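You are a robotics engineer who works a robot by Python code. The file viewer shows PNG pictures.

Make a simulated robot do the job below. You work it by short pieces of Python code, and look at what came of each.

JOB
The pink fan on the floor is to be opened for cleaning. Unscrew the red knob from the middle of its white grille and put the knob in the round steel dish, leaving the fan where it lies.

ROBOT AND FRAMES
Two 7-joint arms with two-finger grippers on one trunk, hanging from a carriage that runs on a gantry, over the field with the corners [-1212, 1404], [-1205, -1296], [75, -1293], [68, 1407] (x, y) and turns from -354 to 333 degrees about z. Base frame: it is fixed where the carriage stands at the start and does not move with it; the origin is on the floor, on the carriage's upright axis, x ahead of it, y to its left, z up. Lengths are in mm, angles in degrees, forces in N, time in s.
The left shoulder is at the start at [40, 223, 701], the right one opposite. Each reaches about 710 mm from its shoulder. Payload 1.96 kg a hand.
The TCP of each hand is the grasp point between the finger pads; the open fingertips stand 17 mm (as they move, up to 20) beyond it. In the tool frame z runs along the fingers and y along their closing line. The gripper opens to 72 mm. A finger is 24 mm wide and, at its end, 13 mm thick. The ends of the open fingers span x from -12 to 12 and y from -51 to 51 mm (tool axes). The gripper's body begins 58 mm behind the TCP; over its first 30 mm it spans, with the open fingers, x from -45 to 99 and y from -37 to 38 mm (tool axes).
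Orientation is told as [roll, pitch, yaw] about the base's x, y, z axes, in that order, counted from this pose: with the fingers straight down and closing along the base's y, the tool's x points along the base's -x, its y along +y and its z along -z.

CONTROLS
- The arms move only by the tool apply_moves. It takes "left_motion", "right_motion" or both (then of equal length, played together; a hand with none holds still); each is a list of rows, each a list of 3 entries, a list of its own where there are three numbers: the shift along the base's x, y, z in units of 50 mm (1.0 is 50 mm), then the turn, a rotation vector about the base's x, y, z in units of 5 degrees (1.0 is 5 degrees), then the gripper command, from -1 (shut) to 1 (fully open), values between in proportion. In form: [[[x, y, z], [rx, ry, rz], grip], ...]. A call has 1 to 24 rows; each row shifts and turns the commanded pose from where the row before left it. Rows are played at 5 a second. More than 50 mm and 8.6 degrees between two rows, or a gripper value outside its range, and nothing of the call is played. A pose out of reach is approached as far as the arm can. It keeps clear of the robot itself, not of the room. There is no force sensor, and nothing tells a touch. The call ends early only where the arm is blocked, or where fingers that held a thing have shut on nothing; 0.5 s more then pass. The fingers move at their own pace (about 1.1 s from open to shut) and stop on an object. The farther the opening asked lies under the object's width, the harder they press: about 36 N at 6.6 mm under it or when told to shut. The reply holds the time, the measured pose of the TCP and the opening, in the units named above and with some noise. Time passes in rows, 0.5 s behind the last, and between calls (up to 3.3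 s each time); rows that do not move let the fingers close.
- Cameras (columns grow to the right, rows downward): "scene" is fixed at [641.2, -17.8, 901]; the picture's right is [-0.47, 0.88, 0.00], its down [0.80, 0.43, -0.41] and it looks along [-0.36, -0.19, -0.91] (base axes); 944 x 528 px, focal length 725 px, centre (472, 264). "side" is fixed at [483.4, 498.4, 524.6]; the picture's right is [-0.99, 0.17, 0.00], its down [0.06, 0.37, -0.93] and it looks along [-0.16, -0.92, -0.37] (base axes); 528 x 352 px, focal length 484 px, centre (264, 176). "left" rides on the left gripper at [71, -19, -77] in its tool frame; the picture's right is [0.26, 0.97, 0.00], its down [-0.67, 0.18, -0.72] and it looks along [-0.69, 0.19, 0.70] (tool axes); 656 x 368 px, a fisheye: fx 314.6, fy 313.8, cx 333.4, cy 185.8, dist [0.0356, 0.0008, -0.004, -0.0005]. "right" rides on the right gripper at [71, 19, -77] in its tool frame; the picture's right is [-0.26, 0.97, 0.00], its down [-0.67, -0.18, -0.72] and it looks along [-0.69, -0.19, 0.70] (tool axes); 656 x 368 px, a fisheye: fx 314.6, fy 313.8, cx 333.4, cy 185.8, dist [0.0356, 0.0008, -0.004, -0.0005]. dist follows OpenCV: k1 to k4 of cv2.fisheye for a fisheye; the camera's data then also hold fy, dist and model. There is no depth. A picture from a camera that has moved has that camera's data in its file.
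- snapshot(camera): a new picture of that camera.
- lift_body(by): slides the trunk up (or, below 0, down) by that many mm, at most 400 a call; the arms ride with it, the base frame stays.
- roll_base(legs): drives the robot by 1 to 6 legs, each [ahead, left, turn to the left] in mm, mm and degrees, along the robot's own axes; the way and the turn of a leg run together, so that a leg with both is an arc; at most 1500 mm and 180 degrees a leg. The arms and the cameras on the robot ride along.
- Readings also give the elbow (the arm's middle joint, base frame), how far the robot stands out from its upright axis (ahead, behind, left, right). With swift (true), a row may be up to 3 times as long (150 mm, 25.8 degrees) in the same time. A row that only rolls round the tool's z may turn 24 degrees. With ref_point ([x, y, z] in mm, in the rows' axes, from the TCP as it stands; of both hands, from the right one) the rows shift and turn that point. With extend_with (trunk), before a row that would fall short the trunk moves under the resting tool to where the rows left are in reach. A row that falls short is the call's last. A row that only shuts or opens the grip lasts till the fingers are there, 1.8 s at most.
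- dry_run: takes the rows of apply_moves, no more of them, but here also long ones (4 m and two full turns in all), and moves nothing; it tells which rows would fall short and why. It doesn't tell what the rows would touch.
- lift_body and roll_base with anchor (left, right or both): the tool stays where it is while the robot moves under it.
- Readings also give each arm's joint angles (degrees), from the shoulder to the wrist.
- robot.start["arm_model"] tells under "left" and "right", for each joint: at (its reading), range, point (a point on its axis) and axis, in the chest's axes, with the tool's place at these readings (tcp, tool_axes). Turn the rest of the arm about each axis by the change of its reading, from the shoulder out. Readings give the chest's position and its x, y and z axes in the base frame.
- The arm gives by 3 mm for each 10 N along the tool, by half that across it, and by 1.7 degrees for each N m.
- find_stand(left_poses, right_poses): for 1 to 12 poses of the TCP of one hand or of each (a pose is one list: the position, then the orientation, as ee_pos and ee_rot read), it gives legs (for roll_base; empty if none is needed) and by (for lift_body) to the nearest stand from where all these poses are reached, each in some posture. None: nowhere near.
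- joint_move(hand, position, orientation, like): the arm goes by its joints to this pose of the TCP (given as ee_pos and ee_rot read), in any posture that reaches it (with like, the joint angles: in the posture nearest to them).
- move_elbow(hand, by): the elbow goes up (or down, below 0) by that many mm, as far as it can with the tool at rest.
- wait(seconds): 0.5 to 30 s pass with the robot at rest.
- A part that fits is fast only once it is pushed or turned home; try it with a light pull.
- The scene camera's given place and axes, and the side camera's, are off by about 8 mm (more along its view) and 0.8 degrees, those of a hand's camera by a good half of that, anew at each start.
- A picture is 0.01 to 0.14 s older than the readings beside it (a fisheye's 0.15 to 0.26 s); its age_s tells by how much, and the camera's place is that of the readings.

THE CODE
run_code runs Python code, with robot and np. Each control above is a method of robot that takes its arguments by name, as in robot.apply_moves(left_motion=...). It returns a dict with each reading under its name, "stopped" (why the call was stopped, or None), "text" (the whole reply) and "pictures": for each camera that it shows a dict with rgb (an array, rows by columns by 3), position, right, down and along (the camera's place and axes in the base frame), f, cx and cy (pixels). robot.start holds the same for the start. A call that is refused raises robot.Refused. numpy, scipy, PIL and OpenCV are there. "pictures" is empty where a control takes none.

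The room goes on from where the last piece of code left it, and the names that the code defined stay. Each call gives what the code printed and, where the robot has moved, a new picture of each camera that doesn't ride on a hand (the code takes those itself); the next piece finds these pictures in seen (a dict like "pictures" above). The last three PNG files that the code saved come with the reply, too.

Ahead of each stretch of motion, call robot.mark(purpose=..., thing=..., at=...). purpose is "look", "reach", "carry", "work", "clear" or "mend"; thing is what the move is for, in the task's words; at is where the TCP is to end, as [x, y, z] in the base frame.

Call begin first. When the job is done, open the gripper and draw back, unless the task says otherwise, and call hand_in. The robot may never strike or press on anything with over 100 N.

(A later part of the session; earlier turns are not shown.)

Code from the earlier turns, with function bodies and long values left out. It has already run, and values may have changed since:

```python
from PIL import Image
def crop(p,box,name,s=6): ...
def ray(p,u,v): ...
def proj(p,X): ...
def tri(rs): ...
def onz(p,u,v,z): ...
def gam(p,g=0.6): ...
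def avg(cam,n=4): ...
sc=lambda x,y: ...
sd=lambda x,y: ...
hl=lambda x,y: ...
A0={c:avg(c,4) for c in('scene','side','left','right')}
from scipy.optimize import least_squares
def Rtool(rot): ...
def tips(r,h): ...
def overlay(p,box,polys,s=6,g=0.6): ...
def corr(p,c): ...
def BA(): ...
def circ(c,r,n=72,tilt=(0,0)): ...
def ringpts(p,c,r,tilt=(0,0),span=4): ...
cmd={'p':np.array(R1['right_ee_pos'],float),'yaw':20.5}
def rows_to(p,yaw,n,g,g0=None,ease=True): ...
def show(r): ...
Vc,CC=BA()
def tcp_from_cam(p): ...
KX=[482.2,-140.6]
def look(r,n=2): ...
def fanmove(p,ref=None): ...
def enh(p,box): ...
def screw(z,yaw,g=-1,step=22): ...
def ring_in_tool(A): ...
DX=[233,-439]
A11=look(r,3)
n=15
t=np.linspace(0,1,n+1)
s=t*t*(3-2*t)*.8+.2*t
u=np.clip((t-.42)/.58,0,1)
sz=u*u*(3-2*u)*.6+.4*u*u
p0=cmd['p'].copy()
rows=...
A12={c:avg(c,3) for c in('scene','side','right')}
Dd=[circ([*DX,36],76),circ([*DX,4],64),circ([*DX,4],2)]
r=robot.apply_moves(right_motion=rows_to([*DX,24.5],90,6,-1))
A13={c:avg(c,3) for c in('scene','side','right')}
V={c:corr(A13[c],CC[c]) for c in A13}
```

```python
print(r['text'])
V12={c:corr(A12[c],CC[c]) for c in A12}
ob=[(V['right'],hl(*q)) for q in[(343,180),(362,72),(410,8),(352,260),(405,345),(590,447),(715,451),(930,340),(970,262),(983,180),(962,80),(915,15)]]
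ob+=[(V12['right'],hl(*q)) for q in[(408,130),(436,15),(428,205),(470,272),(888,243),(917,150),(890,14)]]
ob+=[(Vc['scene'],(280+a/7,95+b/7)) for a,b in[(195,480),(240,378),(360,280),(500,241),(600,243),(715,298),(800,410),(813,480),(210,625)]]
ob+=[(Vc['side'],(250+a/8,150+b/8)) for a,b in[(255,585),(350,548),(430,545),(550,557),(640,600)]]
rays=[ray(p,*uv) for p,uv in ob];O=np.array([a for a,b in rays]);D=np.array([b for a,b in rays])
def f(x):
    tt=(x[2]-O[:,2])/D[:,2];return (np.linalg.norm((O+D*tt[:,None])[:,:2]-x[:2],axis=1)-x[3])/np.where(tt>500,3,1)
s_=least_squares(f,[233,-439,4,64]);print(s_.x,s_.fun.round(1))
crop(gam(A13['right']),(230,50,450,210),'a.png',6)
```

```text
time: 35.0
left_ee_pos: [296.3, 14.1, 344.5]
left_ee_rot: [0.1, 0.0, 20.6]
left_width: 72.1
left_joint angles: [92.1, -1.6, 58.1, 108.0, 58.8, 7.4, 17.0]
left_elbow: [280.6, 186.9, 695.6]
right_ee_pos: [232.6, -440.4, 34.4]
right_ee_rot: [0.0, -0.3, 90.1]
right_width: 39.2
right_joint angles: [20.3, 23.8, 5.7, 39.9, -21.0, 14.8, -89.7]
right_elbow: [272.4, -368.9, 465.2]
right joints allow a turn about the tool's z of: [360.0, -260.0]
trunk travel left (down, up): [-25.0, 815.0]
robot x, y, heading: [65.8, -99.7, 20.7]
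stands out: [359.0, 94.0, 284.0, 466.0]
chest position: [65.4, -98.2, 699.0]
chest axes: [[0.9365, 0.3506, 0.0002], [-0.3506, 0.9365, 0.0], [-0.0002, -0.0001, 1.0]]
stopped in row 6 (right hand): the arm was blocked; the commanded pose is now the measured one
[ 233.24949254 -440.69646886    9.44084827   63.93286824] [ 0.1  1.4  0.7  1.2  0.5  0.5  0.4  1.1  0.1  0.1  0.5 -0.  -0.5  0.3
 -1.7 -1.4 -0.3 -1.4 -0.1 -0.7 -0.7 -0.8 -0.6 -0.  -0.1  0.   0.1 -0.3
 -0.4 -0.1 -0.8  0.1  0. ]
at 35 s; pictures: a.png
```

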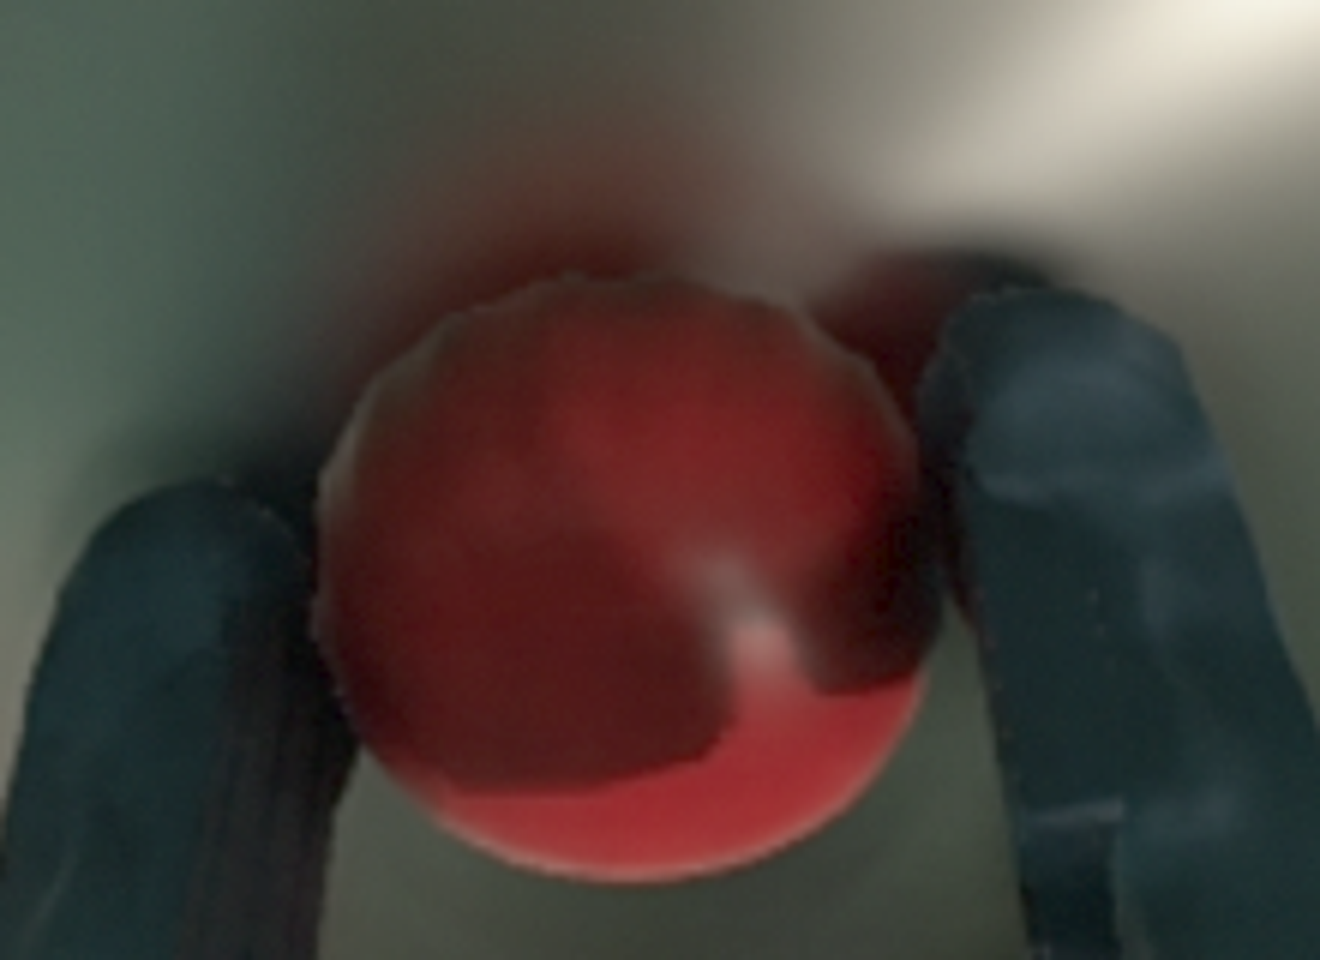

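```python
cmd['p']=np.array([232.3,-439.8,34.3])
robot.mark(purpose='clear',thing='red knob',at=[232.3,-439.8,190])
rows=rows_to([232.3,-439.8,32.8],90,1,-1)+[[[0,0,0],[0,0,0],.5]]+rows_to([232.3,-439.8,190],90,7,1,.5)
r=robot.apply_moves(right_motion=rows);show(r)
A14={c:avg(c,3) for c in('scene','side','right')}
print(fanmove(A14['scene']))
crop(gam(A14['right']),(0,0,656,368),'a.png',2)
im=np.hstack([gam(A['scene'])[90:528,130:600] for A in(A0,A14)]);Image.fromarray(im).resize((im.shape[1]*3//2,im.shape[0]*3//2),Image.BICUBIC).save('b.png')
im=np.vstack([gam(A['side'])[190:352,85:355] for A in(A0,A14)]);Image.fromarray(im).resize((im.shape[1]*4,im.shape[0]*4),Image.BICUBIC).save('c.png')
```

```text
t 37.6 stop None pos [231.9, -440.3, 189.9] rot [-0.1, -0.3, 90.4] w 71.4 q [57.1, 32.6, -15.5, 101.6, -39.5, 36.5, -115.6] chest [64.8, -96.9, 702.3]
{'label': (-4, -4, 0.95), 'foot': (2, 5, 0.96), 'switch': (-1, -3, 0.92)}
at 38 s; pictures: scene, side, a.png, b.png, c.png
```

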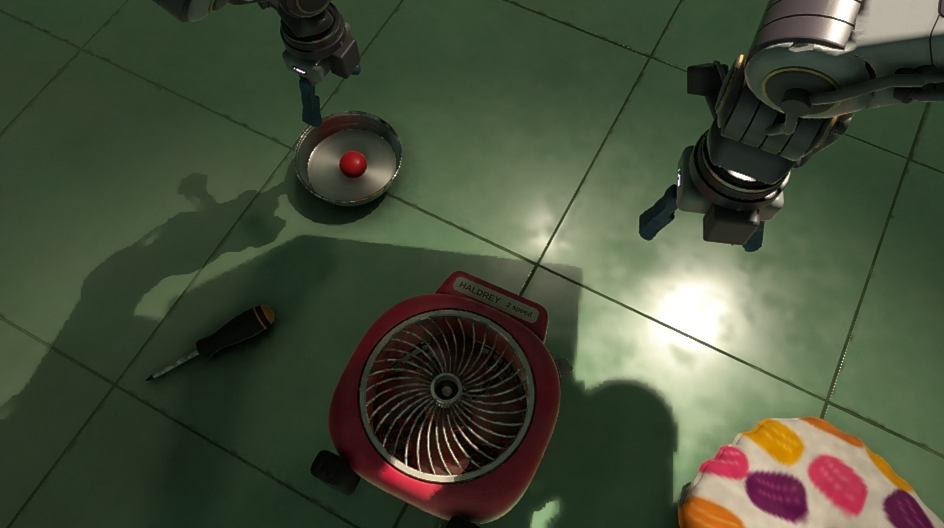

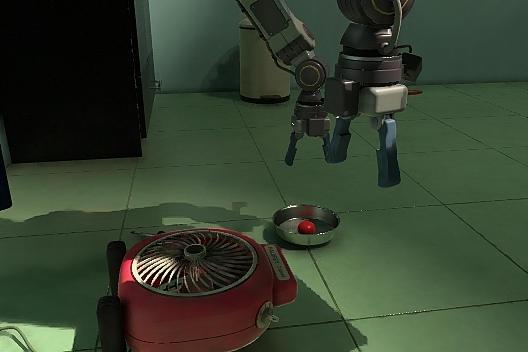

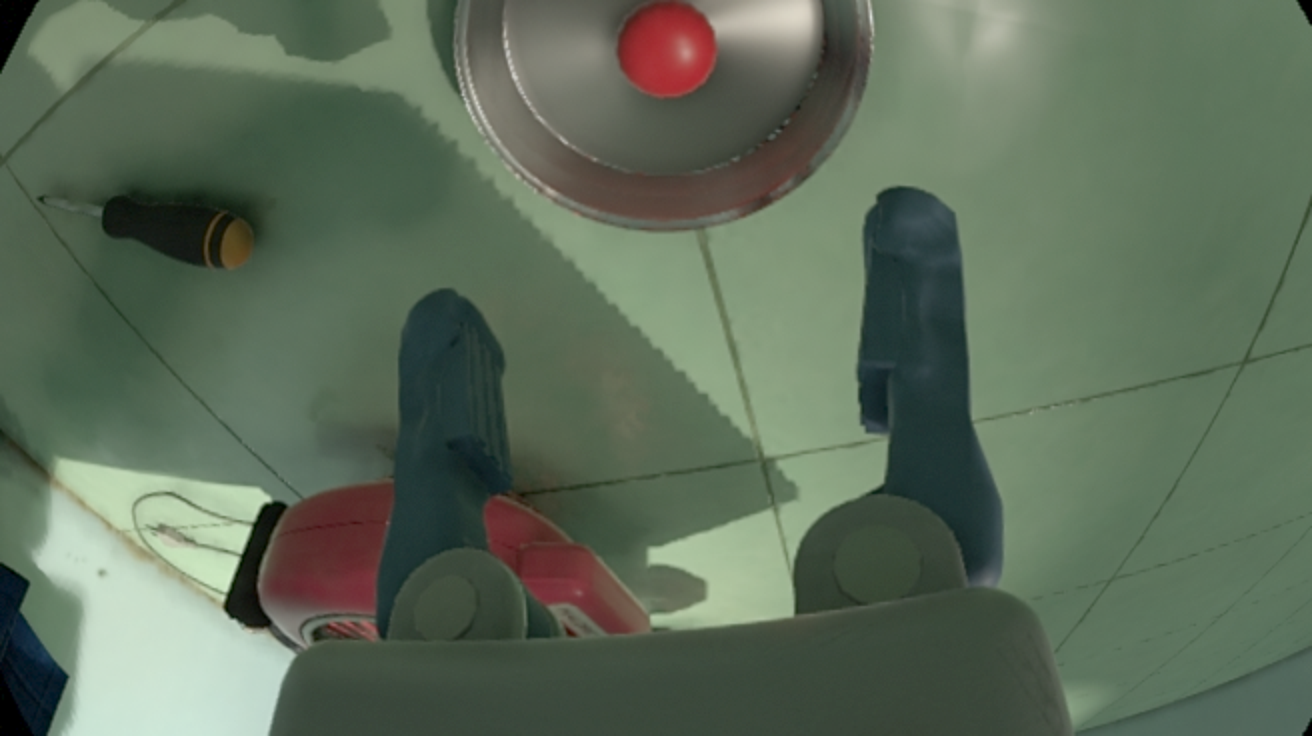

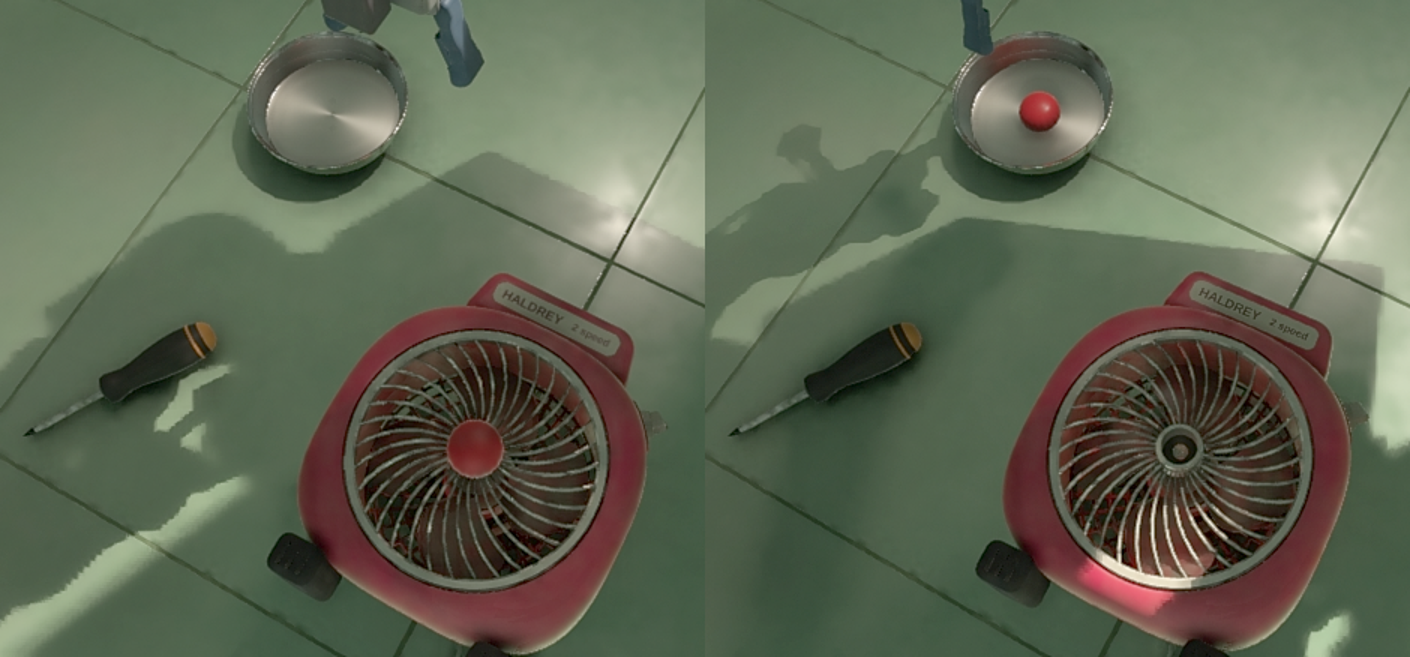

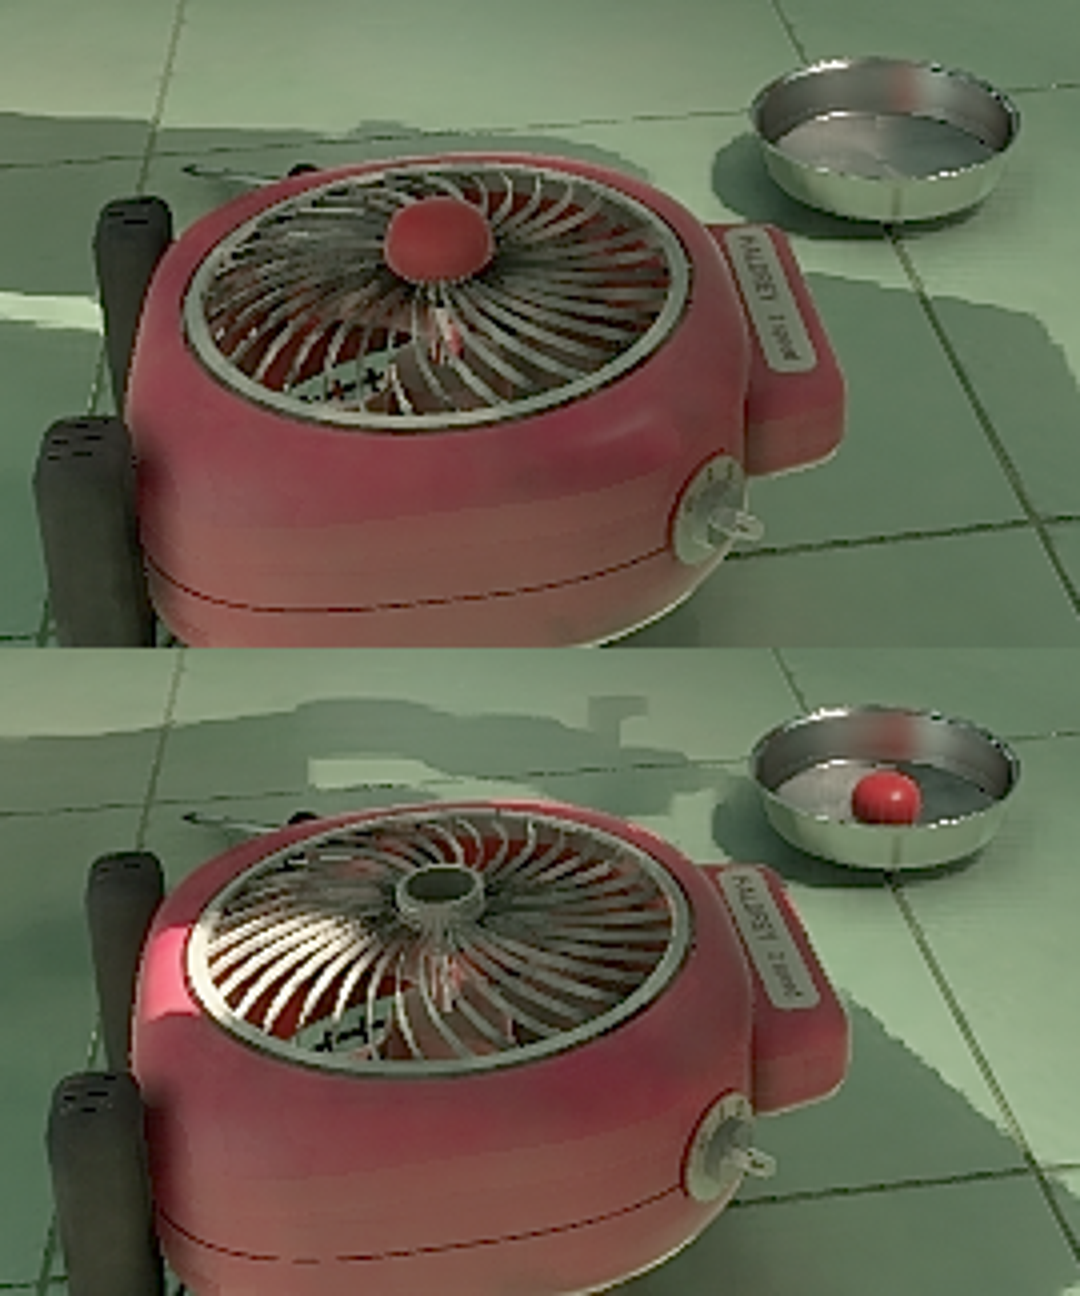

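Request:
hand_in()

```text
Handed in.
```

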